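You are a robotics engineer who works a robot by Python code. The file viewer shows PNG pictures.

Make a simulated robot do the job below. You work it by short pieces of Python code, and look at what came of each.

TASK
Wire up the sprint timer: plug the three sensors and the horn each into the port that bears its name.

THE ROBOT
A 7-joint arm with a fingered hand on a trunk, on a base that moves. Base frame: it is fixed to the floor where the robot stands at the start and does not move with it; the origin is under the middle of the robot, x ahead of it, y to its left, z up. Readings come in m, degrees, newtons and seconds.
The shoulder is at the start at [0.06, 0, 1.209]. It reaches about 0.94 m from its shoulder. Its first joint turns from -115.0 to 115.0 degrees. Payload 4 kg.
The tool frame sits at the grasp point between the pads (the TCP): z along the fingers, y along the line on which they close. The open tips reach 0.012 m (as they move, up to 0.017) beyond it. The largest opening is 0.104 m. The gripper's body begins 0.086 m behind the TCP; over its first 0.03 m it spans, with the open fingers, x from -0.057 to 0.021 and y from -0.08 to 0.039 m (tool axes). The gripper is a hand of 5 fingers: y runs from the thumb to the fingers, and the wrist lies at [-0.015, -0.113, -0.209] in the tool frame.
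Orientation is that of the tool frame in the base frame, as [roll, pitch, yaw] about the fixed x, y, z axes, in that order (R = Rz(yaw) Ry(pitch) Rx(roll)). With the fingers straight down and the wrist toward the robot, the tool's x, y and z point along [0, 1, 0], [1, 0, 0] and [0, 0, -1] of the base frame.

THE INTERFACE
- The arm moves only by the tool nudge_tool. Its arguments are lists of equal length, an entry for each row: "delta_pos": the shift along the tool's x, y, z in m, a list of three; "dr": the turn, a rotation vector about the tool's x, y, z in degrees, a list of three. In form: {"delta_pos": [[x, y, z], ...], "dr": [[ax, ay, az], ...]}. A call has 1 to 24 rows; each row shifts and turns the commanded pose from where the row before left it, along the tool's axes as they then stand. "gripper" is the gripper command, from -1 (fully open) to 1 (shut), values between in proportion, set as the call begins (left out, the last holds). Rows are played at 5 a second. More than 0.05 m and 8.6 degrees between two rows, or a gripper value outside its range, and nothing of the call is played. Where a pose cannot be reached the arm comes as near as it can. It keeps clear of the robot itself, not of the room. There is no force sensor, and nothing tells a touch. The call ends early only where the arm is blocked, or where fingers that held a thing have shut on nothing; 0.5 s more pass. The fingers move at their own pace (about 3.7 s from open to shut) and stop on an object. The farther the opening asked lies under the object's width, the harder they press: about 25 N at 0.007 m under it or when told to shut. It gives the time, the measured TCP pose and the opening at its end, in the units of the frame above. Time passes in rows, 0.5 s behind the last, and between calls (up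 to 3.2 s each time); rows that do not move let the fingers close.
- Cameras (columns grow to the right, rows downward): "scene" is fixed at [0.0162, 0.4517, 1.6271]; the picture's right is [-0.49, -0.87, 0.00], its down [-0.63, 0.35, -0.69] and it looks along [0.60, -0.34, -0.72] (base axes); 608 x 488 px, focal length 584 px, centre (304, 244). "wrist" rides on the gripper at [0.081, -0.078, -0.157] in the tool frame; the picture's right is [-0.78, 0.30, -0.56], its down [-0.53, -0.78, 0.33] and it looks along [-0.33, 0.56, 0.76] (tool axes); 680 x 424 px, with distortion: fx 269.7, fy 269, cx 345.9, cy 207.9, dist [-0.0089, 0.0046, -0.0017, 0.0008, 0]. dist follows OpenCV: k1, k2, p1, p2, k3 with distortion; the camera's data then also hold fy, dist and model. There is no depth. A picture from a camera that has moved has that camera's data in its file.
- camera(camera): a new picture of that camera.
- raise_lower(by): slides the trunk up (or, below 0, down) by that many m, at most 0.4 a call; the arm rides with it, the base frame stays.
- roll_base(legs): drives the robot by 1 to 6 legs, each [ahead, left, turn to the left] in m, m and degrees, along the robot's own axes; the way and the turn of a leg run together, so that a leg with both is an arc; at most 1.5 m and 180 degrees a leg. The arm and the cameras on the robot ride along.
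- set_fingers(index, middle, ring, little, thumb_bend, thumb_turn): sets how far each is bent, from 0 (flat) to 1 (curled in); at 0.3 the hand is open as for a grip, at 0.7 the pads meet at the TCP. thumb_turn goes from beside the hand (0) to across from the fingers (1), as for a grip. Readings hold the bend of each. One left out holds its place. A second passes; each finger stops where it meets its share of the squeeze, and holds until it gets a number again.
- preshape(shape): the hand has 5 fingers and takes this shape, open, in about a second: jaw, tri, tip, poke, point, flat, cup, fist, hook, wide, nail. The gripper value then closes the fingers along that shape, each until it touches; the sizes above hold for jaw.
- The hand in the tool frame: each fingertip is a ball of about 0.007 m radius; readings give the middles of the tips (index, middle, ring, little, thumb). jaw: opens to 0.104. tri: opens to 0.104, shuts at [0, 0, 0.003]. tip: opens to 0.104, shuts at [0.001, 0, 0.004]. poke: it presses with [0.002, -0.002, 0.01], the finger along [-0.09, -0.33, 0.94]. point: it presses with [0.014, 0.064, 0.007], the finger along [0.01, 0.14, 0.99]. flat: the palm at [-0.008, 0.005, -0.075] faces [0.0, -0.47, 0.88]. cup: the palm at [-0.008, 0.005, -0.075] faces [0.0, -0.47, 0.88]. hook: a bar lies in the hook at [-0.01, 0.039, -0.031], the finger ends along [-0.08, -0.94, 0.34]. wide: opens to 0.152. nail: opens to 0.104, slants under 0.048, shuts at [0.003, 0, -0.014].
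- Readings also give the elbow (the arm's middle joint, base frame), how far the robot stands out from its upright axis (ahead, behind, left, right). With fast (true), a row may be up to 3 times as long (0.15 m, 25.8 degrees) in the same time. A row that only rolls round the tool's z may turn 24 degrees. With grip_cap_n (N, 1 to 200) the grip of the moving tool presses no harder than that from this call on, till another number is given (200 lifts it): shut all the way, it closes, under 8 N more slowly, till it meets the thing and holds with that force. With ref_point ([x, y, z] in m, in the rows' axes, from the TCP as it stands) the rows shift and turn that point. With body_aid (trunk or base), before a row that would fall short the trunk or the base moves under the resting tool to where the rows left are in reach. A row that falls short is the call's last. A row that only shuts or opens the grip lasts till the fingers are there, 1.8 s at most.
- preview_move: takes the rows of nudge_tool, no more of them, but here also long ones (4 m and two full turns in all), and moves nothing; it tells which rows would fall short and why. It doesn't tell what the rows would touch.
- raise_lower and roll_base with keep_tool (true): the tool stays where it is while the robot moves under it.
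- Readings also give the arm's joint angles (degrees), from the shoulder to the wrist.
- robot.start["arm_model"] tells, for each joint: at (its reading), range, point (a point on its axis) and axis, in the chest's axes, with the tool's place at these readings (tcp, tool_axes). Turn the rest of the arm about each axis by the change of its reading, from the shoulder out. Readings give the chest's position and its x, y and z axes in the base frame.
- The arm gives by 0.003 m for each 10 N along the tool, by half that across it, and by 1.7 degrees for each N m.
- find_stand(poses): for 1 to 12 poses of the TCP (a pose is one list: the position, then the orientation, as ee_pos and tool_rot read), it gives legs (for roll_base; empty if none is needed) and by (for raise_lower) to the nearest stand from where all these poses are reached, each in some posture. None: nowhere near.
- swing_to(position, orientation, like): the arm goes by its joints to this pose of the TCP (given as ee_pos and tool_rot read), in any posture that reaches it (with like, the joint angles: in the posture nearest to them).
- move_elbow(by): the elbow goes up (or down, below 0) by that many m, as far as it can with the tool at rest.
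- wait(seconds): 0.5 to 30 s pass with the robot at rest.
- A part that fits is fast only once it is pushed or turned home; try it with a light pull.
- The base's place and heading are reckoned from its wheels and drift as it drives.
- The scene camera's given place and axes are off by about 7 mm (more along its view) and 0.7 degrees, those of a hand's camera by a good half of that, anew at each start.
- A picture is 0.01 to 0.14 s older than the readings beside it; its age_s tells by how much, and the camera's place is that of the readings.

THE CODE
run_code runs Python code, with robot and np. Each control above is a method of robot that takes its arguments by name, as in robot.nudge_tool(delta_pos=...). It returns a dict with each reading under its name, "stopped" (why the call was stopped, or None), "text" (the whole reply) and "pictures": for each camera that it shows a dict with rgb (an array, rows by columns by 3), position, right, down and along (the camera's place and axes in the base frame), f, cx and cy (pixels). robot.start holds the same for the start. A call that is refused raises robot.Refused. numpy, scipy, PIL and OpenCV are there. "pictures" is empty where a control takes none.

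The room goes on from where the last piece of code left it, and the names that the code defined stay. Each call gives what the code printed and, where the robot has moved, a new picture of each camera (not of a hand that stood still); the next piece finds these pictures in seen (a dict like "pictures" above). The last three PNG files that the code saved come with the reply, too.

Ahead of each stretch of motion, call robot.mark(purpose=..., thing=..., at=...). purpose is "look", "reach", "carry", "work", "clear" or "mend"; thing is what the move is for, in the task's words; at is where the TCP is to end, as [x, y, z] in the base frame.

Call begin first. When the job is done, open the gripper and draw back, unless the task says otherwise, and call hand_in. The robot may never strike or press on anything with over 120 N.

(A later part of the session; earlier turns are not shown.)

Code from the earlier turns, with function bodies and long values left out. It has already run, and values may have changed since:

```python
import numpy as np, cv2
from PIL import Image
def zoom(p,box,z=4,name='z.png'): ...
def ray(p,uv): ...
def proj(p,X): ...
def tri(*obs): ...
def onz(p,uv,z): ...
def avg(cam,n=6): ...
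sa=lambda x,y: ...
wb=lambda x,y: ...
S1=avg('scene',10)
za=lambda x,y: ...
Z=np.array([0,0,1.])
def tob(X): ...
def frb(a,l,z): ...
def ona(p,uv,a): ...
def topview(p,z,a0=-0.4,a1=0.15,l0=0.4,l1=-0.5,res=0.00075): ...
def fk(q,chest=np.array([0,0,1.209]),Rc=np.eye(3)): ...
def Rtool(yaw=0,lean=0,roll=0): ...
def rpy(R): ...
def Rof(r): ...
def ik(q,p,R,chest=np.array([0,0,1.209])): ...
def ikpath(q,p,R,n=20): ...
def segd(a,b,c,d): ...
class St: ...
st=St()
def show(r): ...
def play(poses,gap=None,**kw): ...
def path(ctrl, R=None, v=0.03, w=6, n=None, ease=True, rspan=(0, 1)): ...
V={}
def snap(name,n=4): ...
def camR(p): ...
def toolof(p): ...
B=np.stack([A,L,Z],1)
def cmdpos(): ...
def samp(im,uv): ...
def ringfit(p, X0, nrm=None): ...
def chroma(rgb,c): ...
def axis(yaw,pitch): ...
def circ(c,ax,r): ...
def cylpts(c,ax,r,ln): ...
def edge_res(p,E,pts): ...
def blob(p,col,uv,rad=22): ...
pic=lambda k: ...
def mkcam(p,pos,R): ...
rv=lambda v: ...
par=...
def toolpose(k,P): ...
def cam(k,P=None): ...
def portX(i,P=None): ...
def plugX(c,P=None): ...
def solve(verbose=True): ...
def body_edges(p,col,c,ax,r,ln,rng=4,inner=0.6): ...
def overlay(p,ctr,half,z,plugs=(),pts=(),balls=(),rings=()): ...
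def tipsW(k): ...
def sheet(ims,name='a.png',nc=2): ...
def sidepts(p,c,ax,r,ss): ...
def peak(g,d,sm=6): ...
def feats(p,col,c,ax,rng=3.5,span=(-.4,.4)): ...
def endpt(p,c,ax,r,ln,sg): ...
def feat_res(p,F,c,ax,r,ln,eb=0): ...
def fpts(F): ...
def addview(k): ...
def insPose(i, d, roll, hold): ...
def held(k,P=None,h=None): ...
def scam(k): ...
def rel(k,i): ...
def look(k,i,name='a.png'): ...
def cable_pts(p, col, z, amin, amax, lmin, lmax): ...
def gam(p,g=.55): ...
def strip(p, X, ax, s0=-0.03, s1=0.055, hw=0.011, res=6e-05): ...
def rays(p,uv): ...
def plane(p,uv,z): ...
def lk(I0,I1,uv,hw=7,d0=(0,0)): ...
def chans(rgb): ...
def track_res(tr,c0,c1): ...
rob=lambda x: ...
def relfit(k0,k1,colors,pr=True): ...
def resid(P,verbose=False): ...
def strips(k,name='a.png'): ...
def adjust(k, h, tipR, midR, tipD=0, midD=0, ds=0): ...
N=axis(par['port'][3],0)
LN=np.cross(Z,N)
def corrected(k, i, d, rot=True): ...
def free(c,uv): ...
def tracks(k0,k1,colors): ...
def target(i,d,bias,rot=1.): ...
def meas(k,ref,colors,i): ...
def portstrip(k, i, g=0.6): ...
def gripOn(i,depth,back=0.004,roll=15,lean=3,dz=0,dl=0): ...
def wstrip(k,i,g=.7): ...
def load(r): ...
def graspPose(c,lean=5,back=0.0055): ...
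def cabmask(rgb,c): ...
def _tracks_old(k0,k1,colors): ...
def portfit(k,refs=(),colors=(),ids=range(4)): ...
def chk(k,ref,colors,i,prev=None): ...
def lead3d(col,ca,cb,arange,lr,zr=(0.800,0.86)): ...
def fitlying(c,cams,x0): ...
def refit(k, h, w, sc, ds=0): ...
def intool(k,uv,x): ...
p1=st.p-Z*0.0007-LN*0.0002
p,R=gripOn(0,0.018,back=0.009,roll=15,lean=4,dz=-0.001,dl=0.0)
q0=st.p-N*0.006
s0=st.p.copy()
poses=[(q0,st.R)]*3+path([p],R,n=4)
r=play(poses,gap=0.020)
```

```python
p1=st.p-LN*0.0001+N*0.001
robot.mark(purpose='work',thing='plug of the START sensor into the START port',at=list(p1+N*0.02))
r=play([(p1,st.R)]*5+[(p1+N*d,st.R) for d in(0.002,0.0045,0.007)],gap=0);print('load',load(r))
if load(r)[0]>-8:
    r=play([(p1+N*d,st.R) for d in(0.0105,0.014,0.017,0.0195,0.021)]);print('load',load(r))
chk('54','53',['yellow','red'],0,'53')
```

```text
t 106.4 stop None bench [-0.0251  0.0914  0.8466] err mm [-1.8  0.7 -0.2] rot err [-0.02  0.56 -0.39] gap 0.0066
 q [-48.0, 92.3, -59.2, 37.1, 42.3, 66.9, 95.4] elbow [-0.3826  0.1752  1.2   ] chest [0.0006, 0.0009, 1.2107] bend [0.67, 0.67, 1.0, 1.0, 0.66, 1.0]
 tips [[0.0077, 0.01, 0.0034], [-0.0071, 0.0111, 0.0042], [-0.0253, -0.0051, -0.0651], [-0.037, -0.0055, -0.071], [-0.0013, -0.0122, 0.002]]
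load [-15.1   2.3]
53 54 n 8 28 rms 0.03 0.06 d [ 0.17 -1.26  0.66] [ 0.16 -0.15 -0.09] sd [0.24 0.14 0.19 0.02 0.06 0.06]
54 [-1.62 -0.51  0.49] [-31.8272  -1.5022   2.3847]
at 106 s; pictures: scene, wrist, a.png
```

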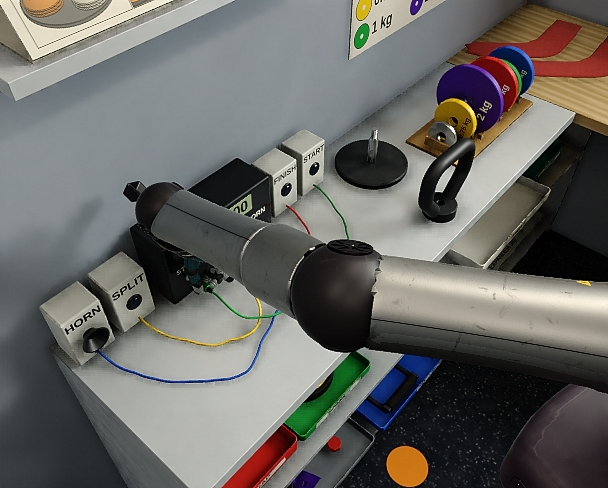

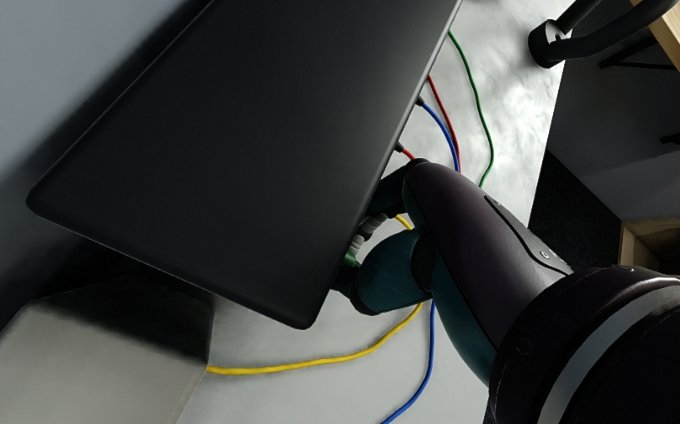

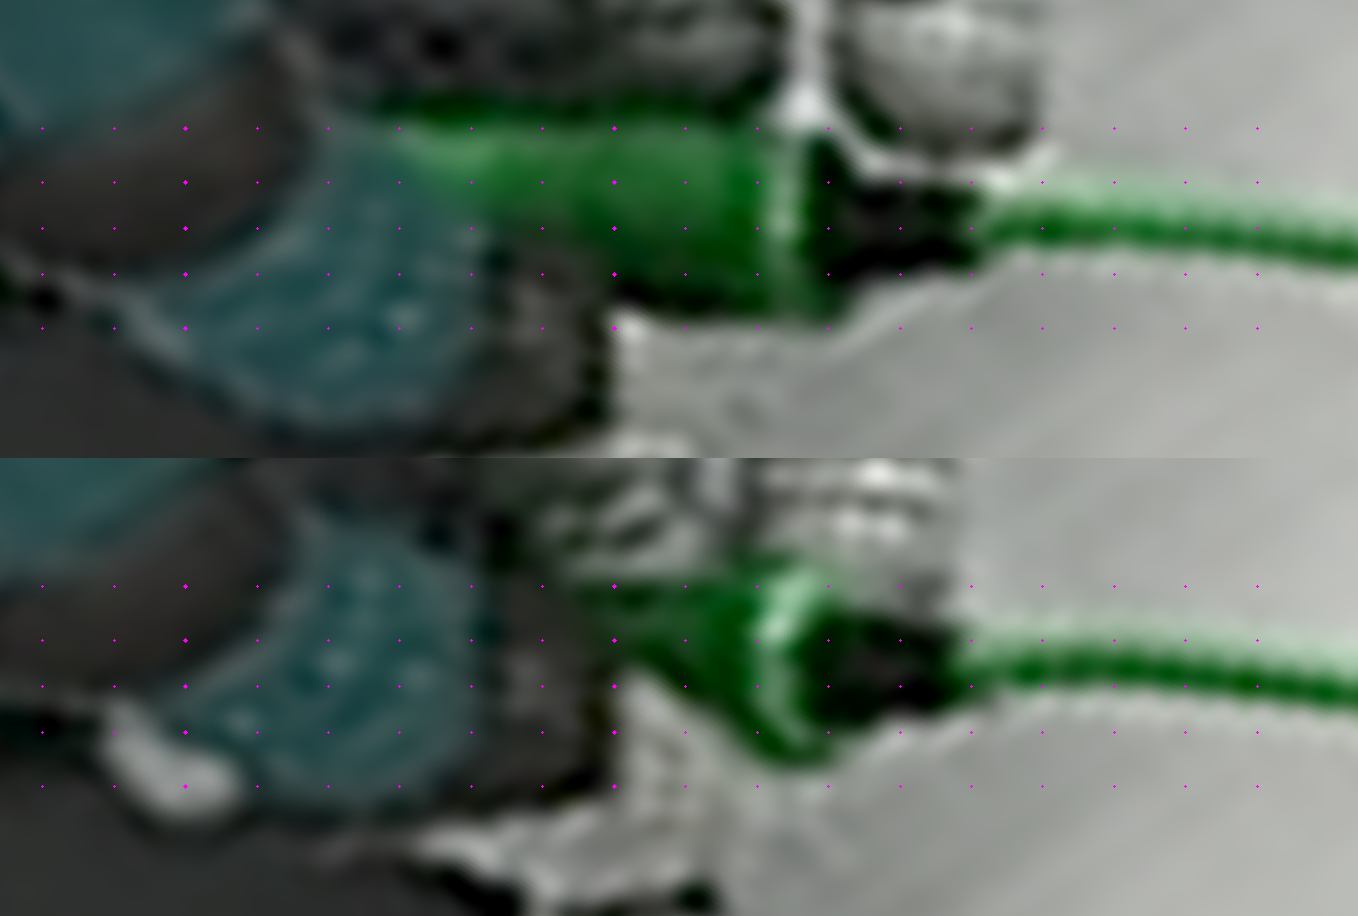

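```python
p1=st.p.copy()
r=play([(p1+LN*0.0008,st.R),(p1+LN*0.0017,st.R)]);print('load',load(r))
chk('55','53',['yellow','red'],0,'54')
sheet([wstrip('54',0),wstrip('55',0)],'b.png',1)
```

```text
t 106.9 stop None bench [-0.0251  0.091   0.8466] err mm [-1.8 -1.3 -0.2] rot err [-0.02  0.56 -0.49] gap 0.0068
 q [-48.0, 92.3, -59.2, 37.0, 42.3, 66.9, 95.4] elbow [-0.3826  0.1752  1.2   ] chest [0.0008, 0.0009, 1.2106] bend [0.68, 0.67, 1.0, 1.0, 0.66, 1.0]
 tips [[0.0077, 0.01, 0.0034], [-0.0046, 0.0104, 0.0022], [-0.0253, -0.0051, -0.0651], [-0.0373, -0.0047, -0.0705], [-0.0013, -0.0122, 0.002]]
load [-14.2   2. ]
53 55 n 8 26 rms 0.06 0.07 d [ 0.17 -1.39  0.62] [ 0.16 -0.06 -0.07] sd [0.25 0.15 0.19 0.02 0.06 0.07]
55 [-1.62 -2.67  0.46] [-31.832   -1.9543   2.3472]
at 107 s; pictures: scene, wrist, a.png, b.png
```

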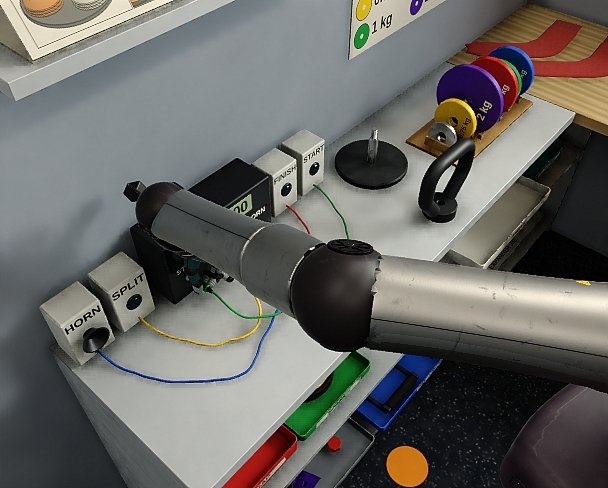

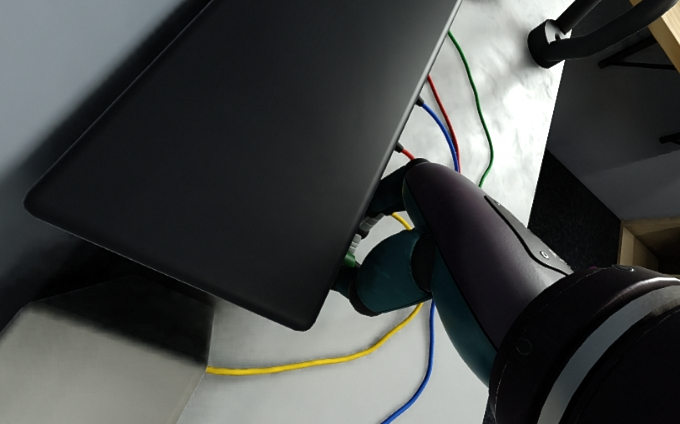

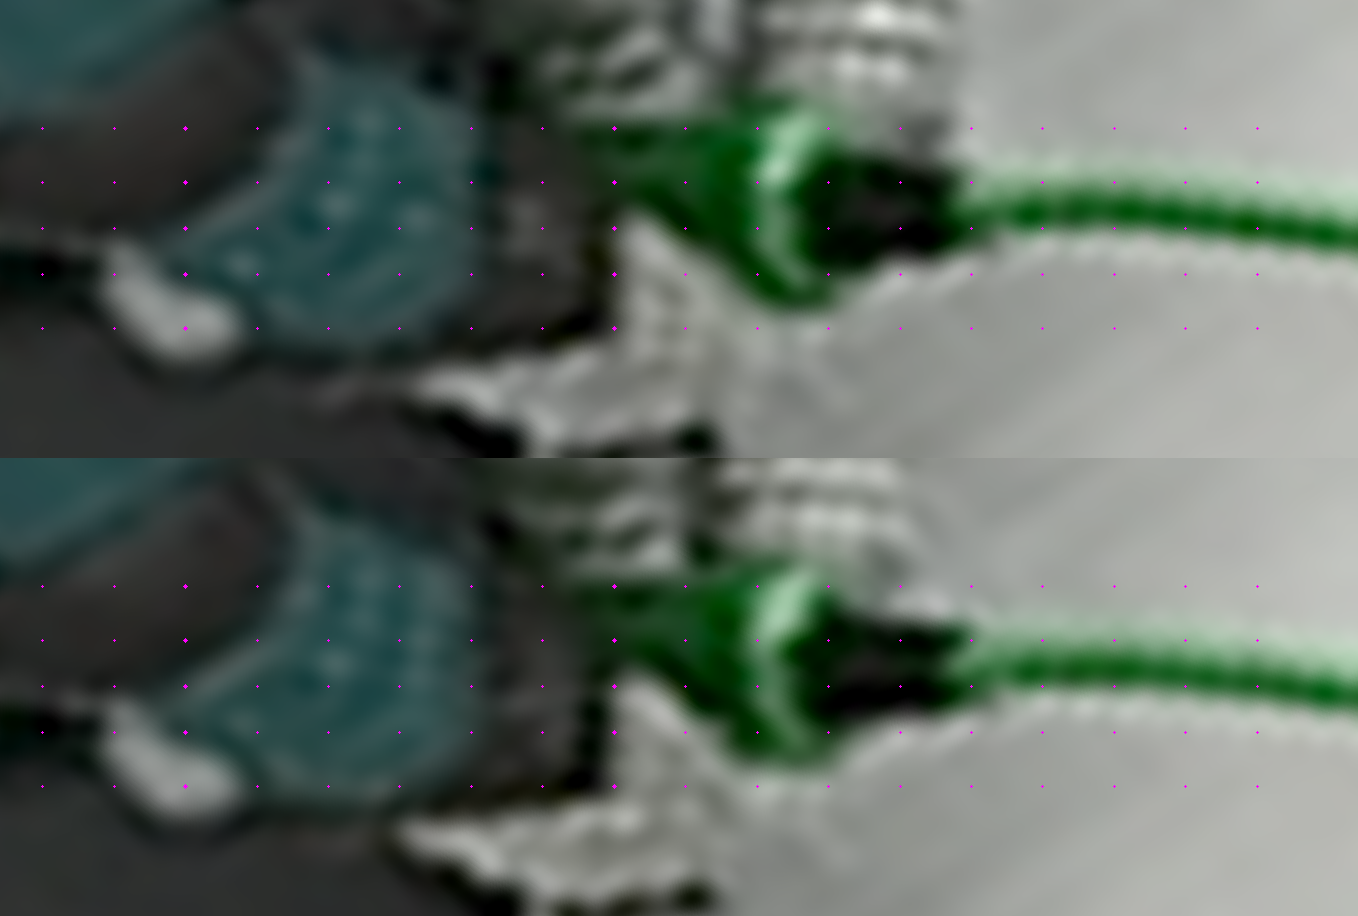

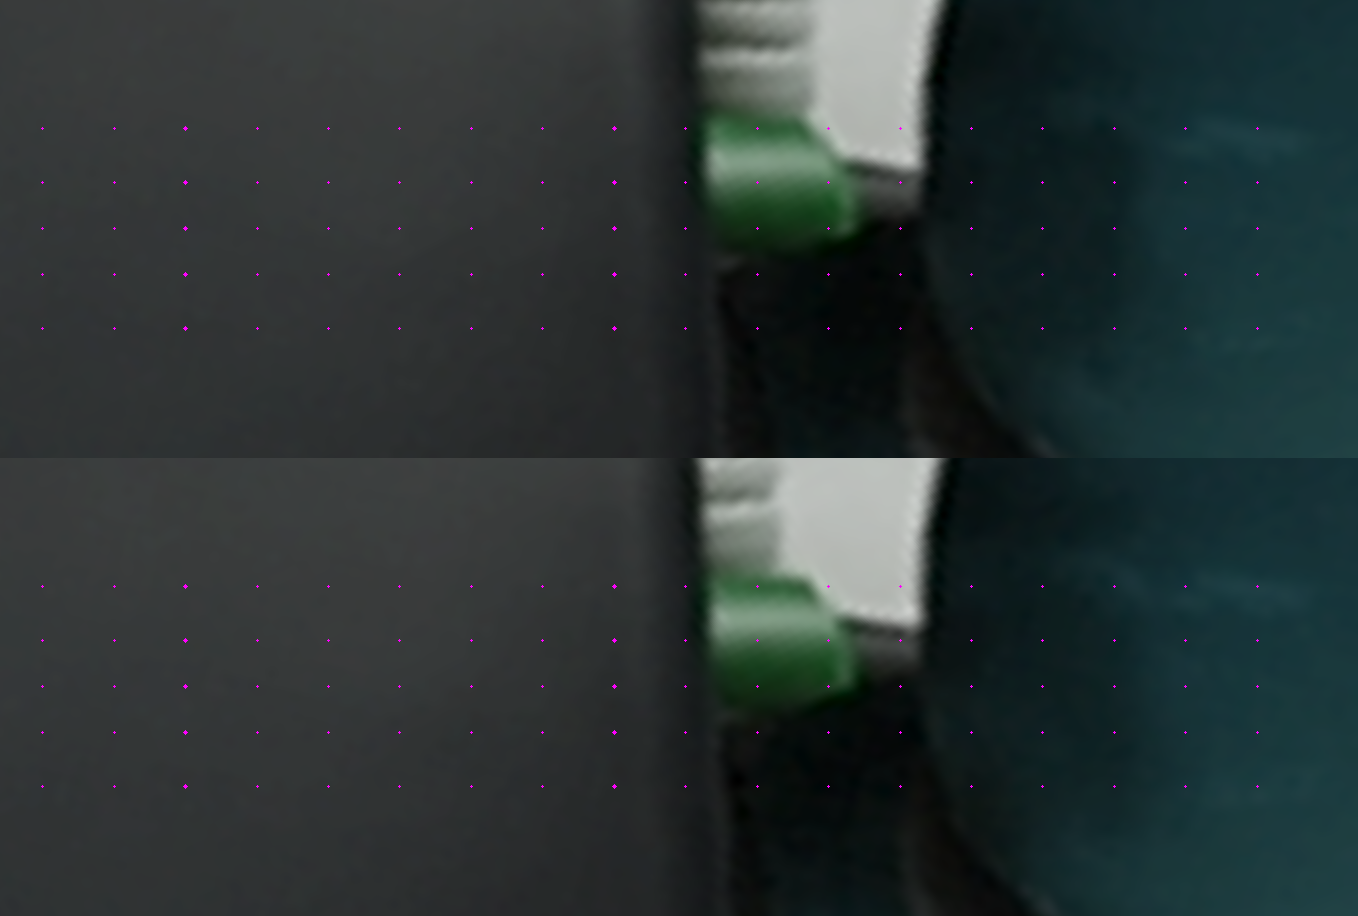

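```python
p1=st.p.copy()
r=play([(p1+LN*0.0012,st.R),(p1+LN*0.0025,st.R),(p1+LN*0.0025,st.R)]);print('load',load(r))
chk('56','53',['yellow','red'],0,'55')
sheet([wstrip('55',0),wstrip('56',0)],'b.png',1)
```

```text
t 107.8 stop None bench [-0.0248  0.0917  0.8469] err mm [-1.4 -3.2  0.1] rot err [-0.13  0.27 -0.49] gap 0.0068
 q [-48.1, 92.4, -59.3, 36.6, 42.1, 67.1, 95.9] elbow [-0.3823  0.176   1.1948] chest [0.0013, 0.0011, 1.2101] bend [0.67, 0.67, 1.0, 1.0, 0.66, 1.0]
 tips [[0.0077, 0.01, 0.0034], [-0.0058, 0.0104, 0.0029], [-0.0253, -0.0034, -0.0654], [-0.0373, -0.0047, -0.0705], [-0.0006, -0.0118, 0.0023]]
load [-7.9 -1.4]
53 56 n 8 25 rms 0.06 0.07 d [ 1.6  -0.1   0.79] [ 0.13  0.03 -0.07] sd [0.22 0.15 0.17 0.02 0.06 0.04]
56 [ 0.15 -3.25  0.93] [-30.0686  -0.0388   2.8163]
at 108 s; pictures: scene, wrist, a.png, b.png
```

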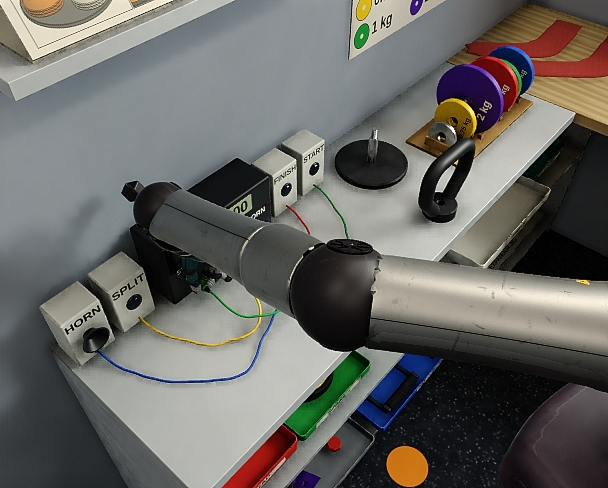

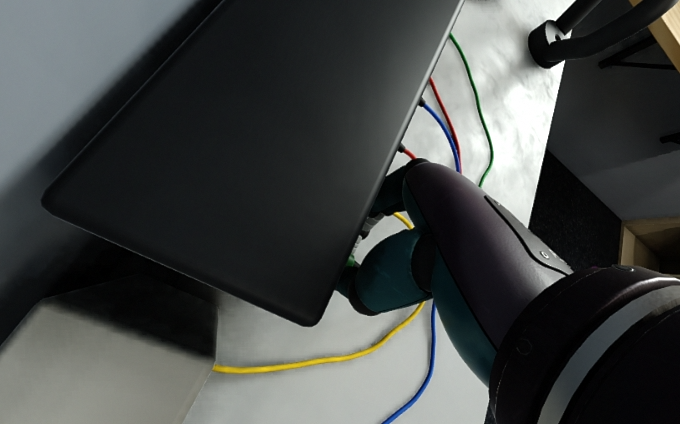

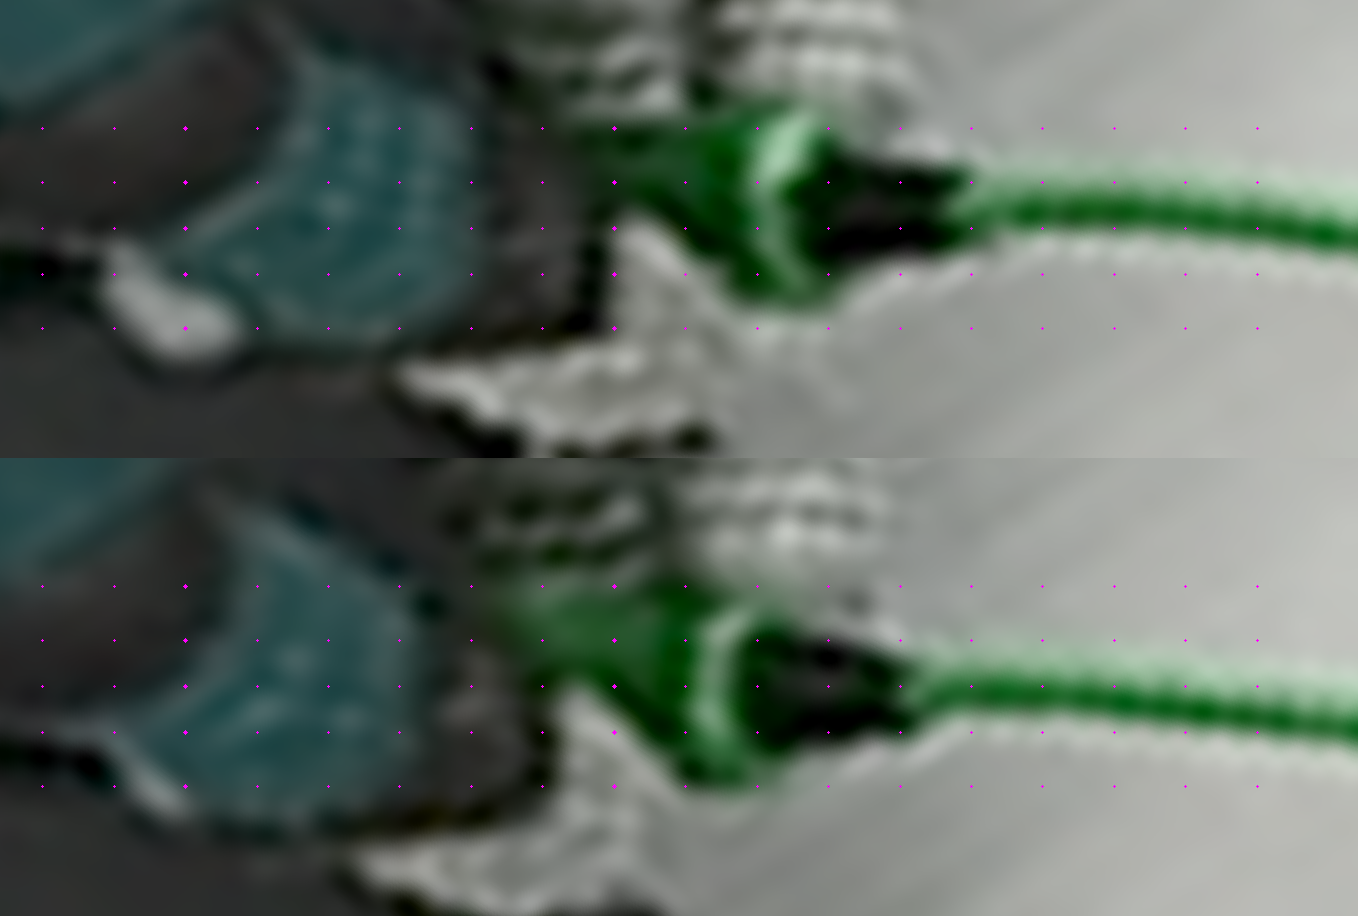

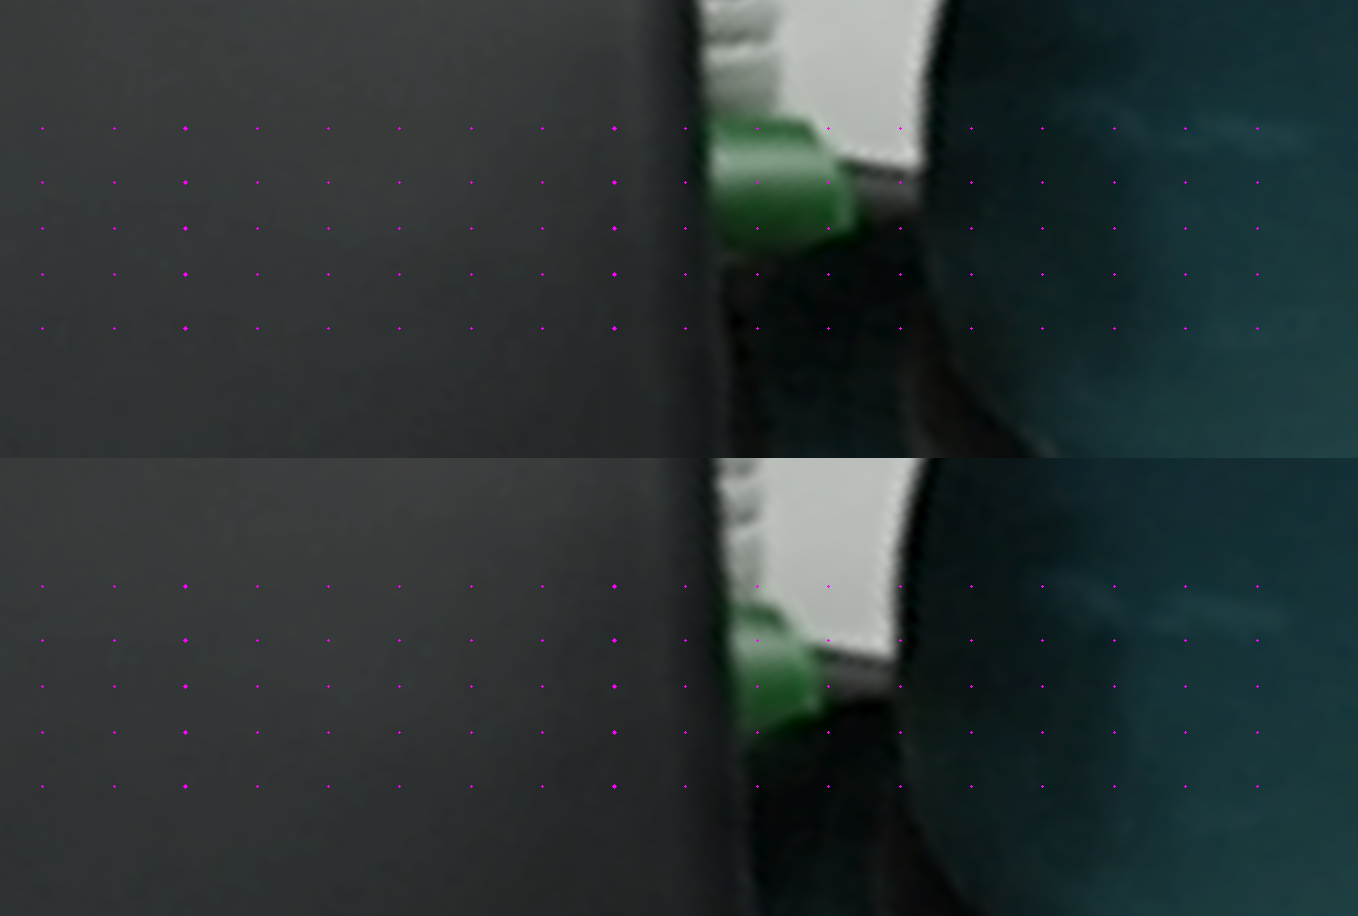

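```python
p1=st.p.copy()
r=play([(p1+N*d-LN*l,st.R) for d,l in((0.002,.0005),(0.0045,.001),(0.007,.0013),(0.0095,.0015),(0.012,.0015))]);print('load',load(r))
chk('57','56',['yellow','red'],0,'56')
```

```text
t 109.2 stop None bench [-0.0151  0.0912  0.8467] err mm [-3.8 -2.1 -0.1] rot err [-0.02  0.56 -0.39] gap 0.0068
 q [-45.3, 93.8, -59.6, 30.7, 41.5, 69.5, 97.5] elbow [-0.3757  0.1601  1.1882] chest [0.0007, 0.0021, 1.2107] bend [0.67, 0.68, 1.0, 1.0, 0.66, 1.0]
 tips [[0.0073, 0.0111, 0.0035], [-0.0069, 0.0102, 0.0034], [-0.0253, -0.0034, -0.0654], [-0.0373, -0.0047, -0.0705], [-0.0006, -0.0118, 0.0023]]
load [-17.4  -1.1]
56 57 n 7 23 rms 0.05 0.09 d [1.15 0.21 1.15] [ 0.03 -0.07  0.  ] sd [0.26 0.19 0.19 0.02 0.06 0.05]
57 [-2.67 -1.91  1.08] [-20.8827  -0.1483   2.9725]
at 109 s; pictures: scene, wrist, a.png
```

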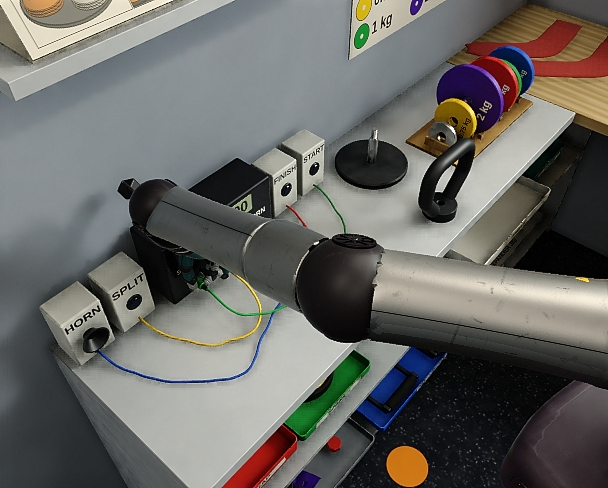

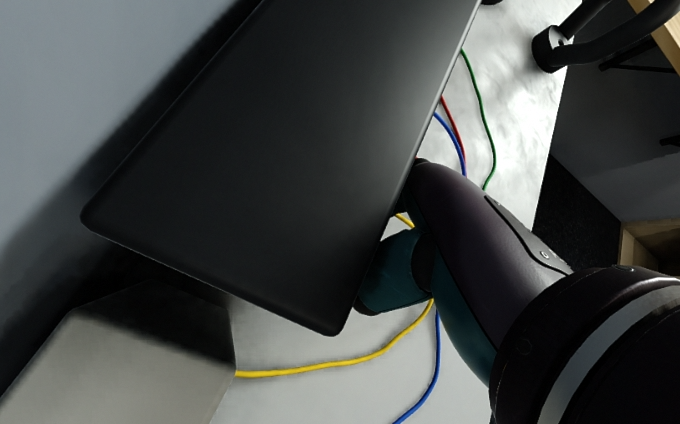

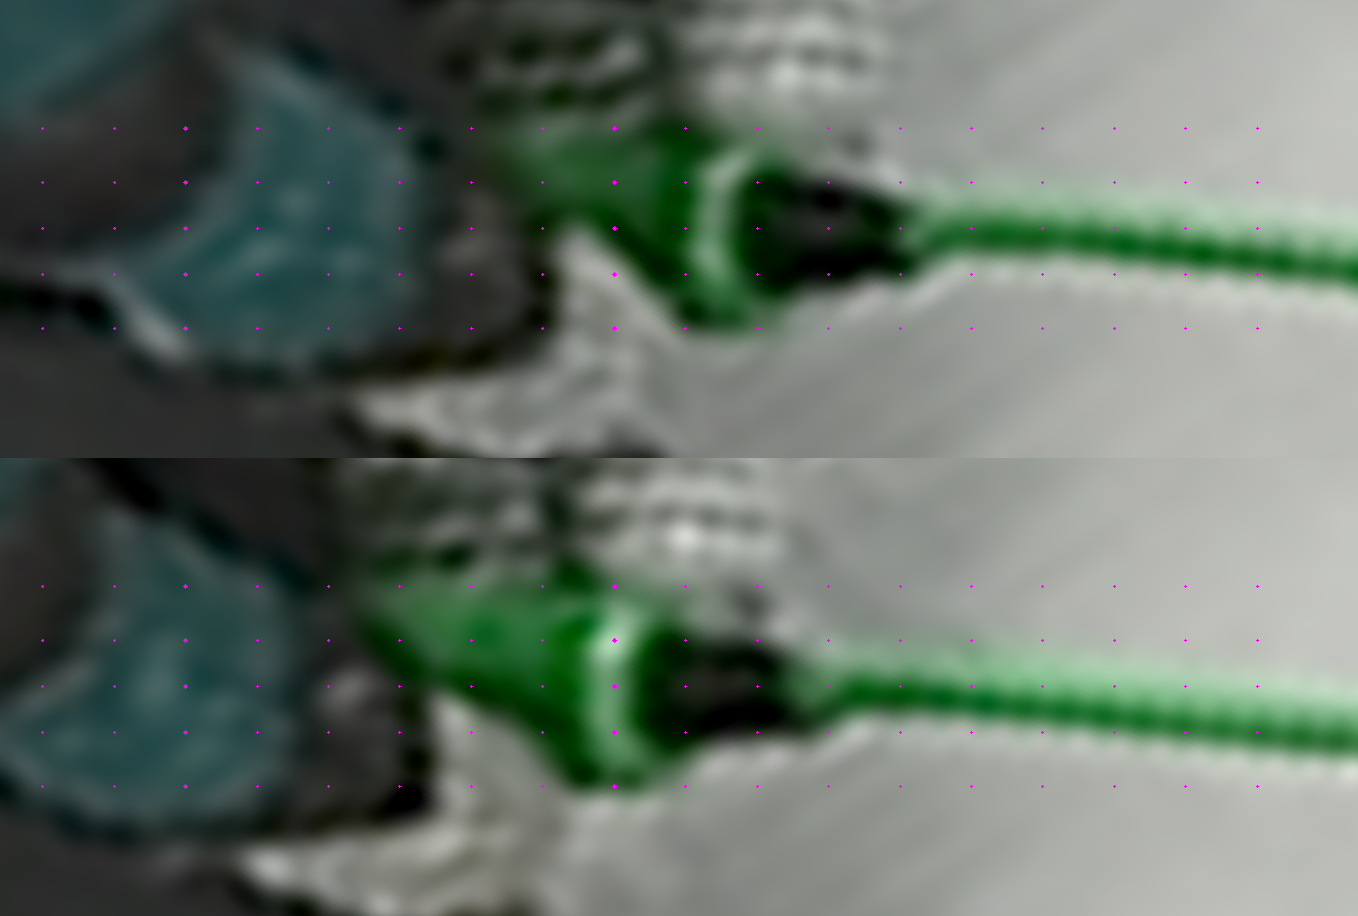

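```python
p1=st.p.copy()
robot.mark(purpose='work',thing='light pull on the START plug',at=list(p1-N*0.0095))
r=play([(p1-N*d-LN*l,st.R) for d,l in((0.004,.001),(0.0075,.002),(0.0095,.002))]);print('load',load(r))
chk('58','56',['yellow','red'],0,'57')
```

```text
t 110.2 stop None bench [-0.0181  0.0907  0.8469] err mm [ 2.7 -0.6  0.1] rot err [-0.04 -0.04 -0.09] gap 0.0067
 q [-47.3, 92.6, -59.1, 35.3, 41.8, 66.9, 95.9] elbow [-0.3797  0.1727  1.1956] chest [0.0042, 0.0032, 1.2101] bend [0.67, 0.68, 1.0, 1.0, 0.66, 1.0]
 tips [[0.0073, 0.0111, 0.0035], [-0.0056, 0.0096, 0.0022], [-0.0253, -0.0034, -0.0654], [-0.0373, -0.0047, -0.0705], [0.0007, -0.0118, 0.0023]]
load [3.2 3.1]
56 58 n 7 20 rms 0.07 0.06 d [1.34 0.52 0.28] [ 0.07 -0.19  0.04] sd [0.24 0.18 0.16 0.02 0.06 0.05]
58 [ 4.06 -0.09  0.41] [-23.6502  -0.3641   2.3017]
at 110 s; pictures: scene, wrist, a.png
```

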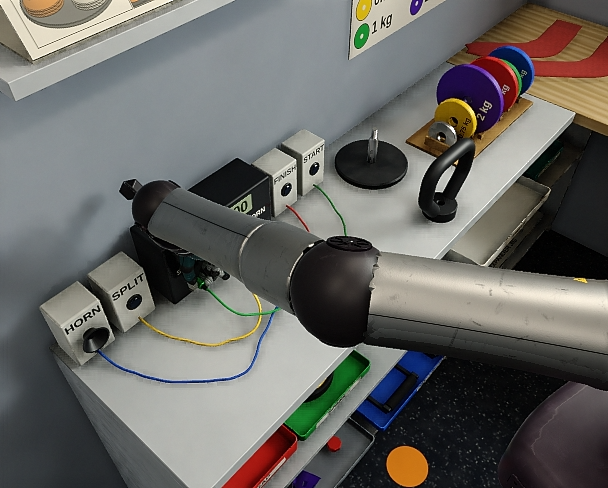

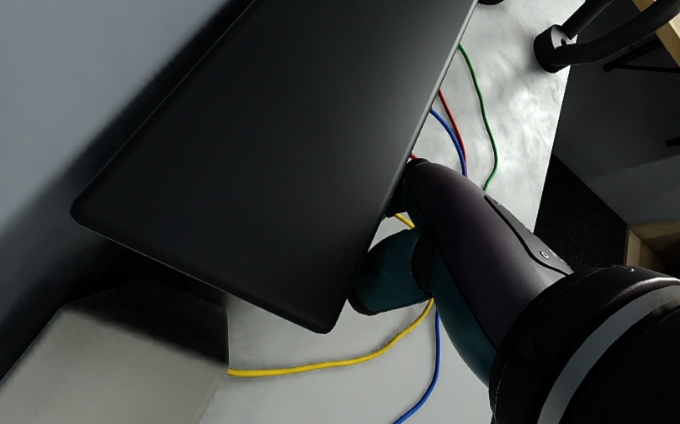

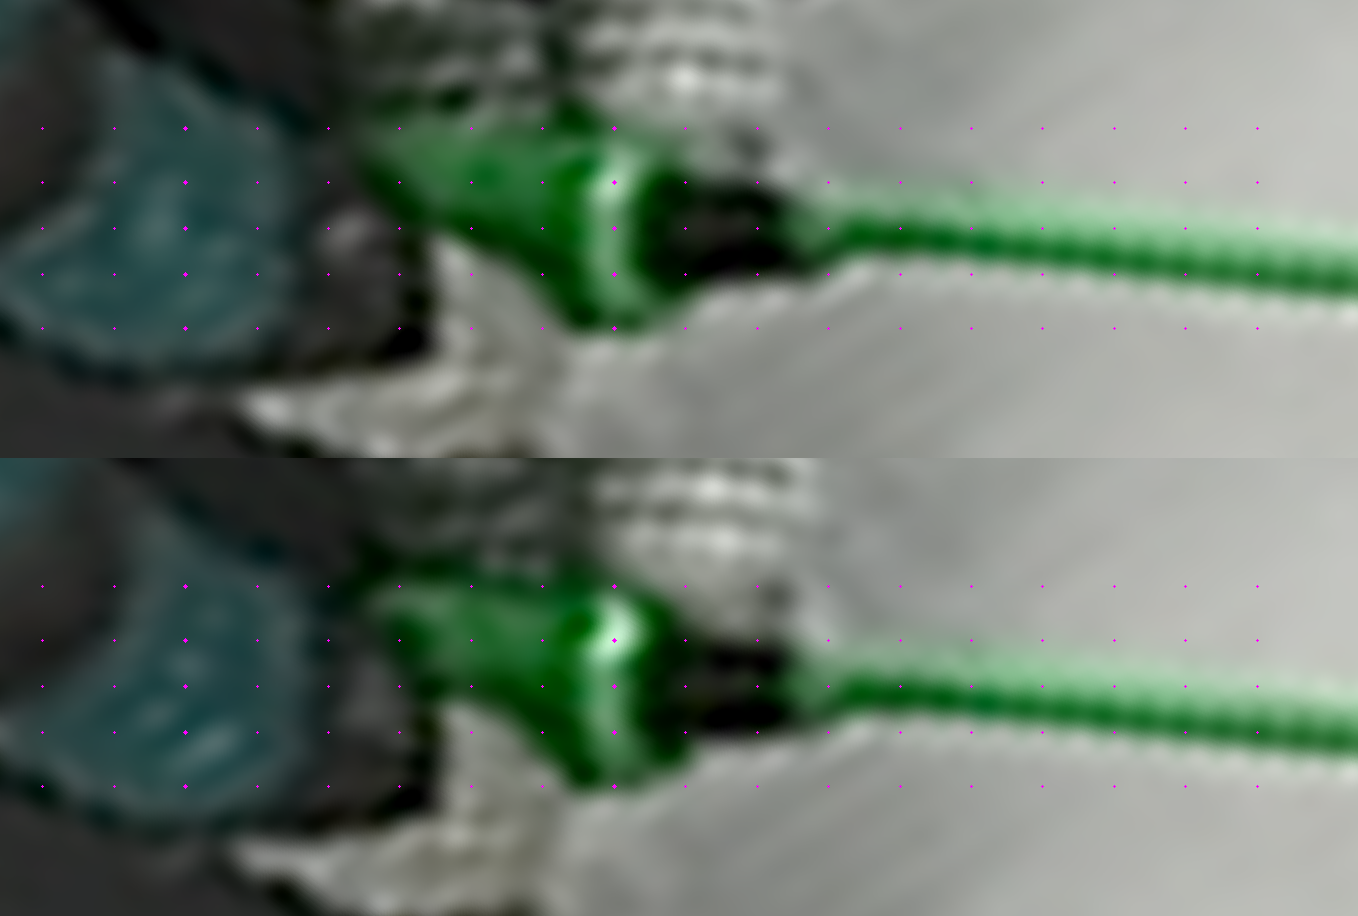

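```python
end=frb(-0.19,0.08,0.96)
robot.mark(purpose='clear',thing='plug of the START sensor',at=list(end))
s0=st.p.copy()
r=play([(s0,st.R)]*4+[(s0+Z*0.008-LN*0.001-N*0.001,st.R),(s0+Z*0.025-LN*0.002-N*0.005,st.R),(s0+Z*0.045-LN*0.002-N*0.016,st.R)],gap=0.024)
r=play(path([st.p+Z*0.04-N*0.035,end],v=0.022),gap=0.09)
snap('59',6);addview('59')
zoom(V['59']['w'],(40,0,360,280),4,'a.png')
sheet([wstrip('59',i)[60:400] for i in range(4)],'b.png',1)
d=np.abs(V['59']['s']['rgb'].astype(int)-S1['rgb']).clip(0,85)*3
Image.fromarray(d.astype(np.uint8)).resize((1216,976)).save('c.png')
```

```text
t 112.7 stop None bench [-0.0348  0.0894  0.8917] err mm [ 1.9  0.1 -0.1] rot err [ 0.17  0.06 -0.27] gap 0.0251
 q [-51.8, 85.8, -58.7, 46.3, 41.0, 65.9, 91.4] elbow [-0.3927  0.1934  1.2374] chest [0.0023, 0.0027, 1.2111] bend [0.6, 0.61, 0.95, 0.96, 0.6, 1.0]
 tips [[0.0094, 0.0188, 0.004], [-0.0089, 0.0187, 0.004], [-0.0248, -0.0071, -0.0565], [-0.0364, -0.0095, -0.0627], [-0.0007, -0.0207, 0.0037]]
t 114.9 stop None bench [-0.1879  0.078   0.9614] err mm [ 2.1 -2.   1.4] rot err [-0.04 -0.04 -0.19] gap 0.0917
 q [-73.6, 66.4, -61.7, 91.7, 41.3, 52.8, 78.2] elbow [-0.5011  0.2704  1.3476] chest [0.0022, 0.0033, 1.2068] bend [0.35, 0.35, 0.95, 0.96, 0.34, 0.98]
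 tips [[0.0091, 0.0518, 0.0038], [-0.0083, 0.0518, 0.0035], [-0.0248, -0.0071, -0.0565], [-0.0364, -0.0095, -0.0627], [0.0002, -0.0523, 0.0025]]
at 115 s; pictures: scene, wrist, a.png, b.png, c.png
```

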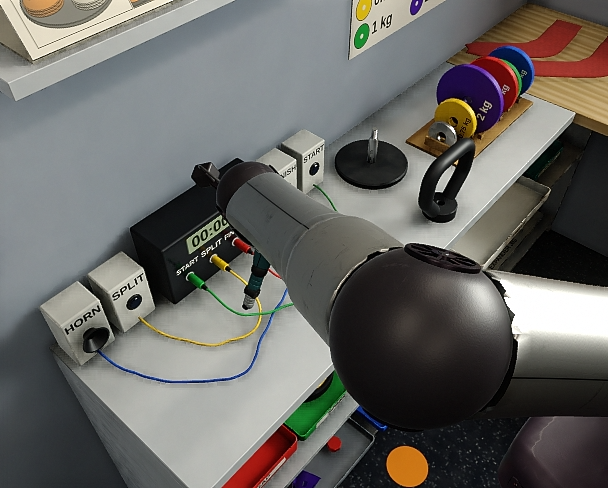

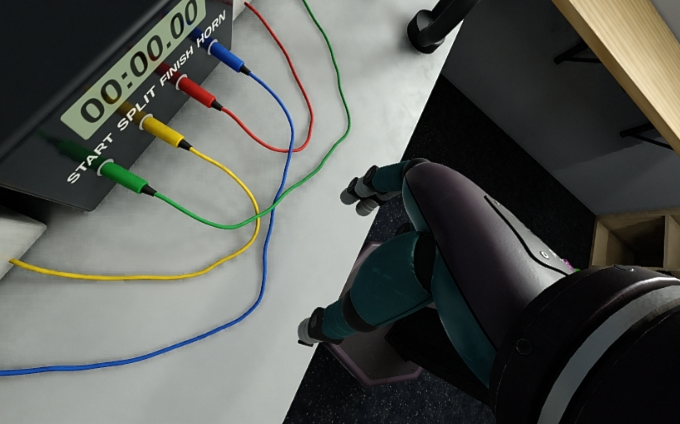

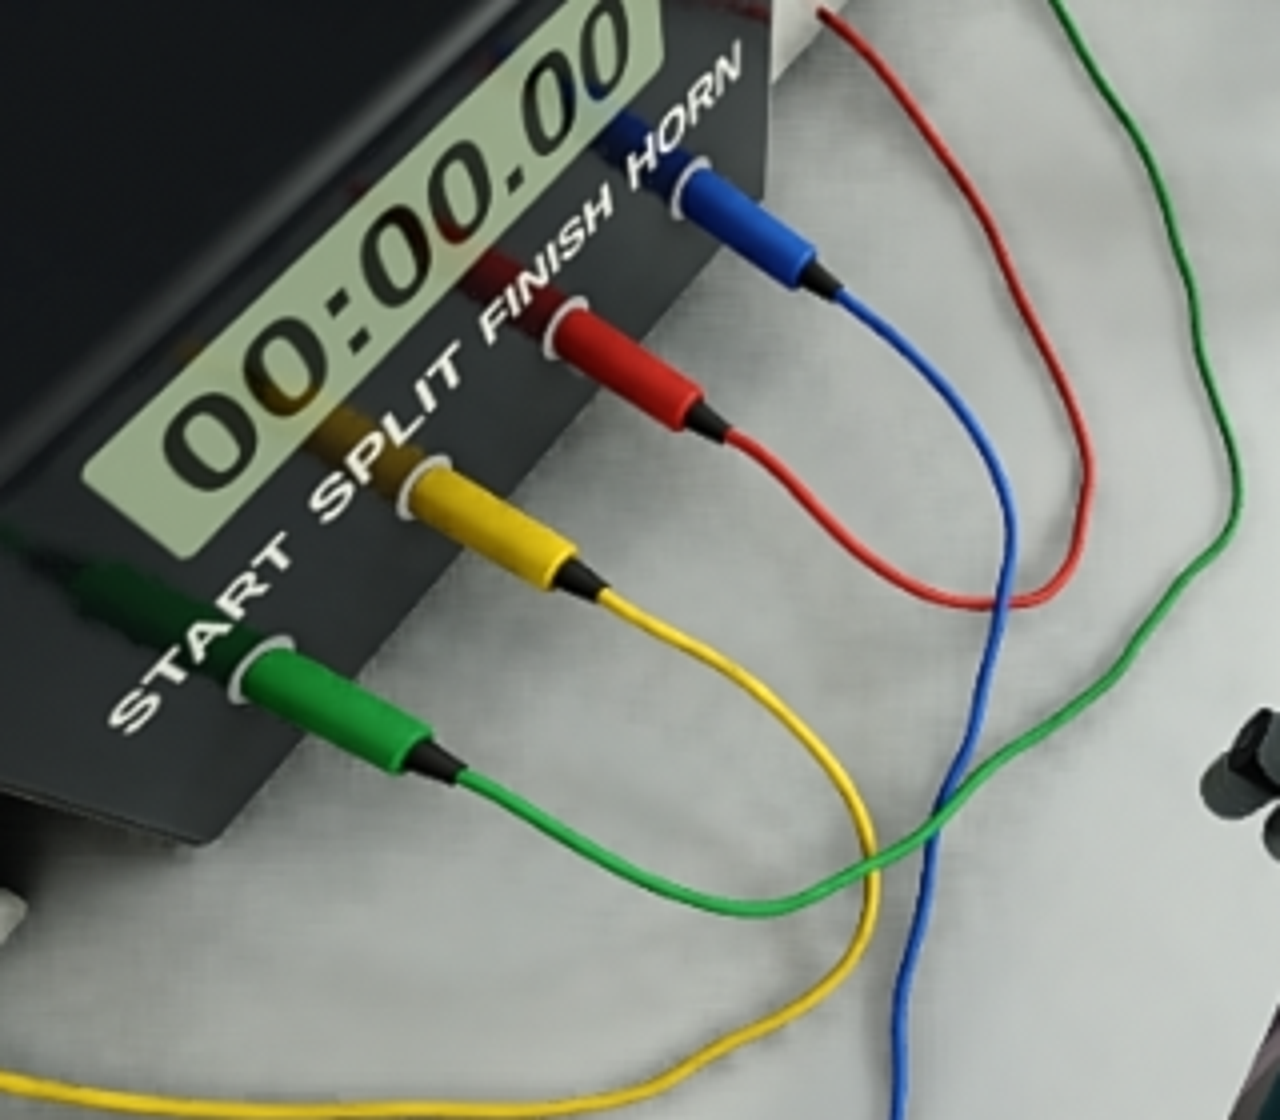

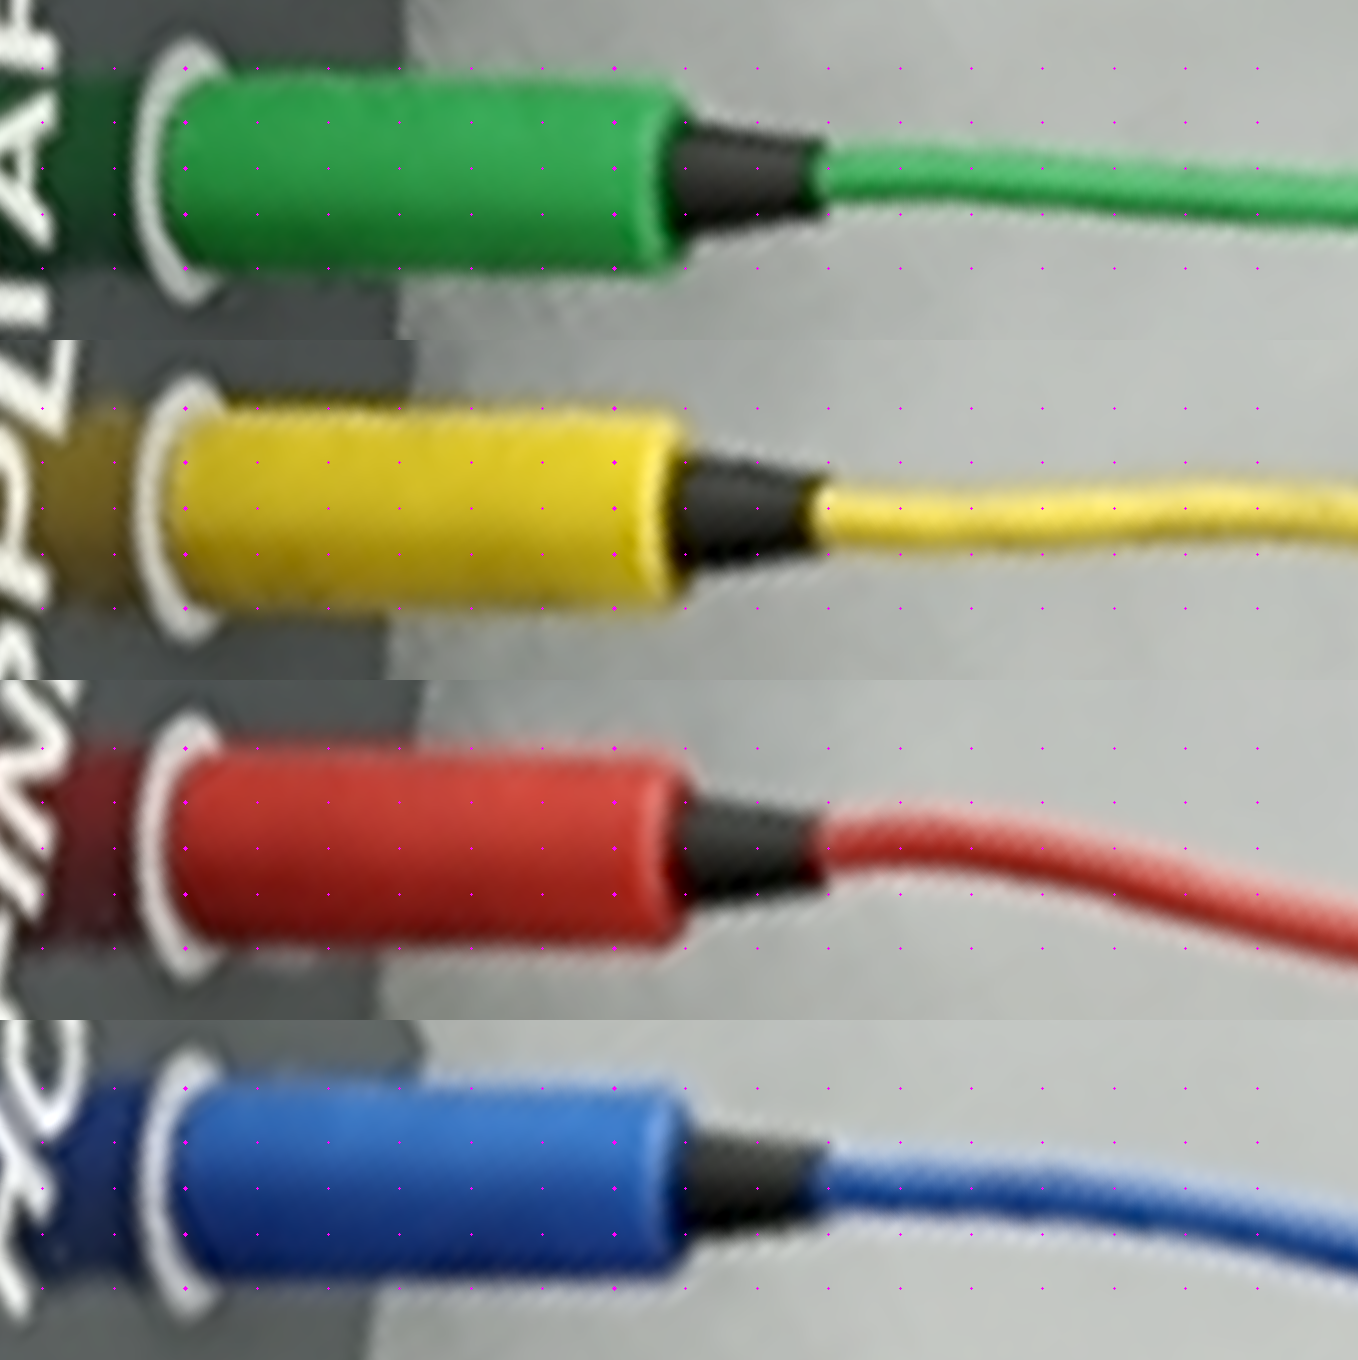

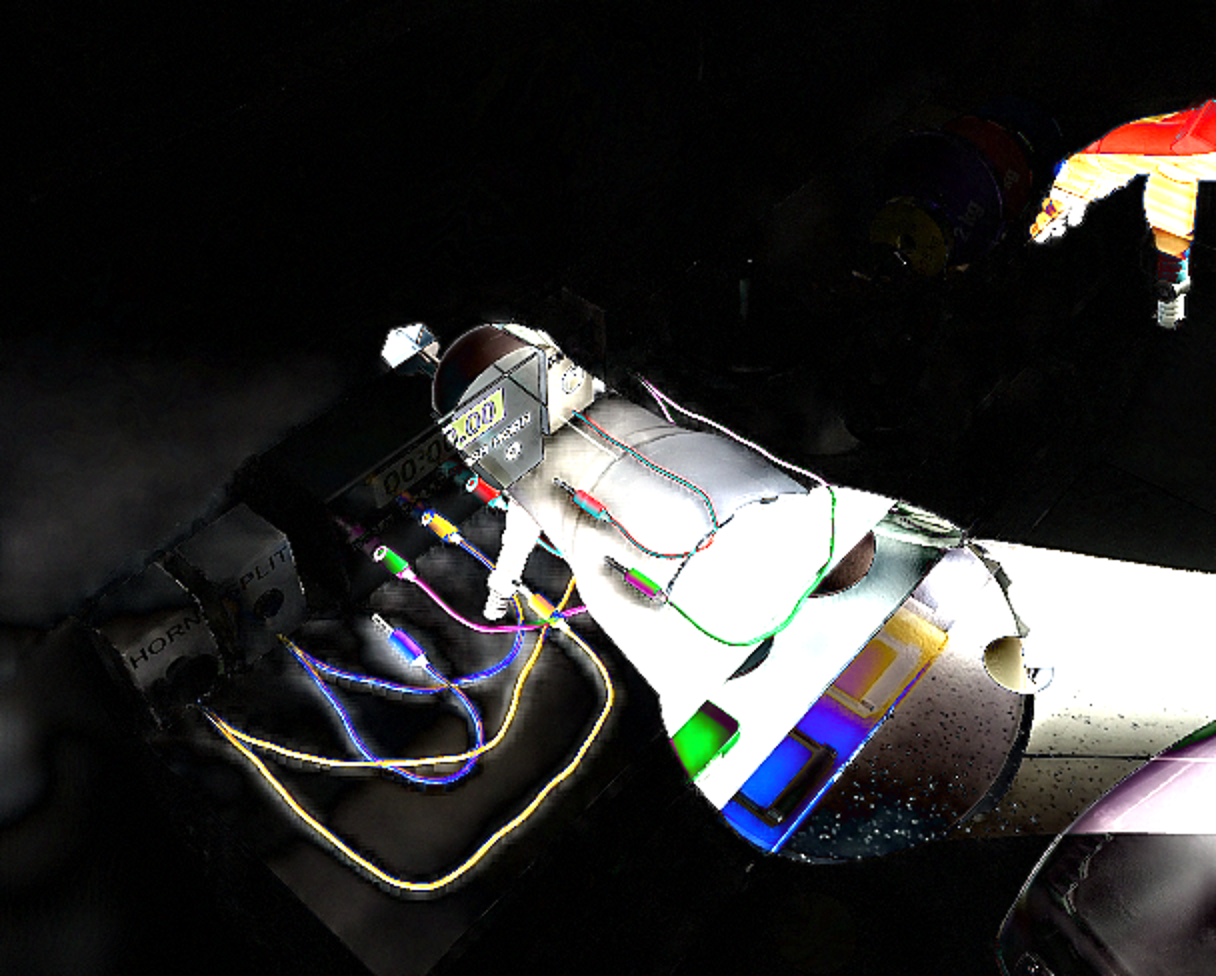

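Request:
hand_in()

```text
Handed in.
```

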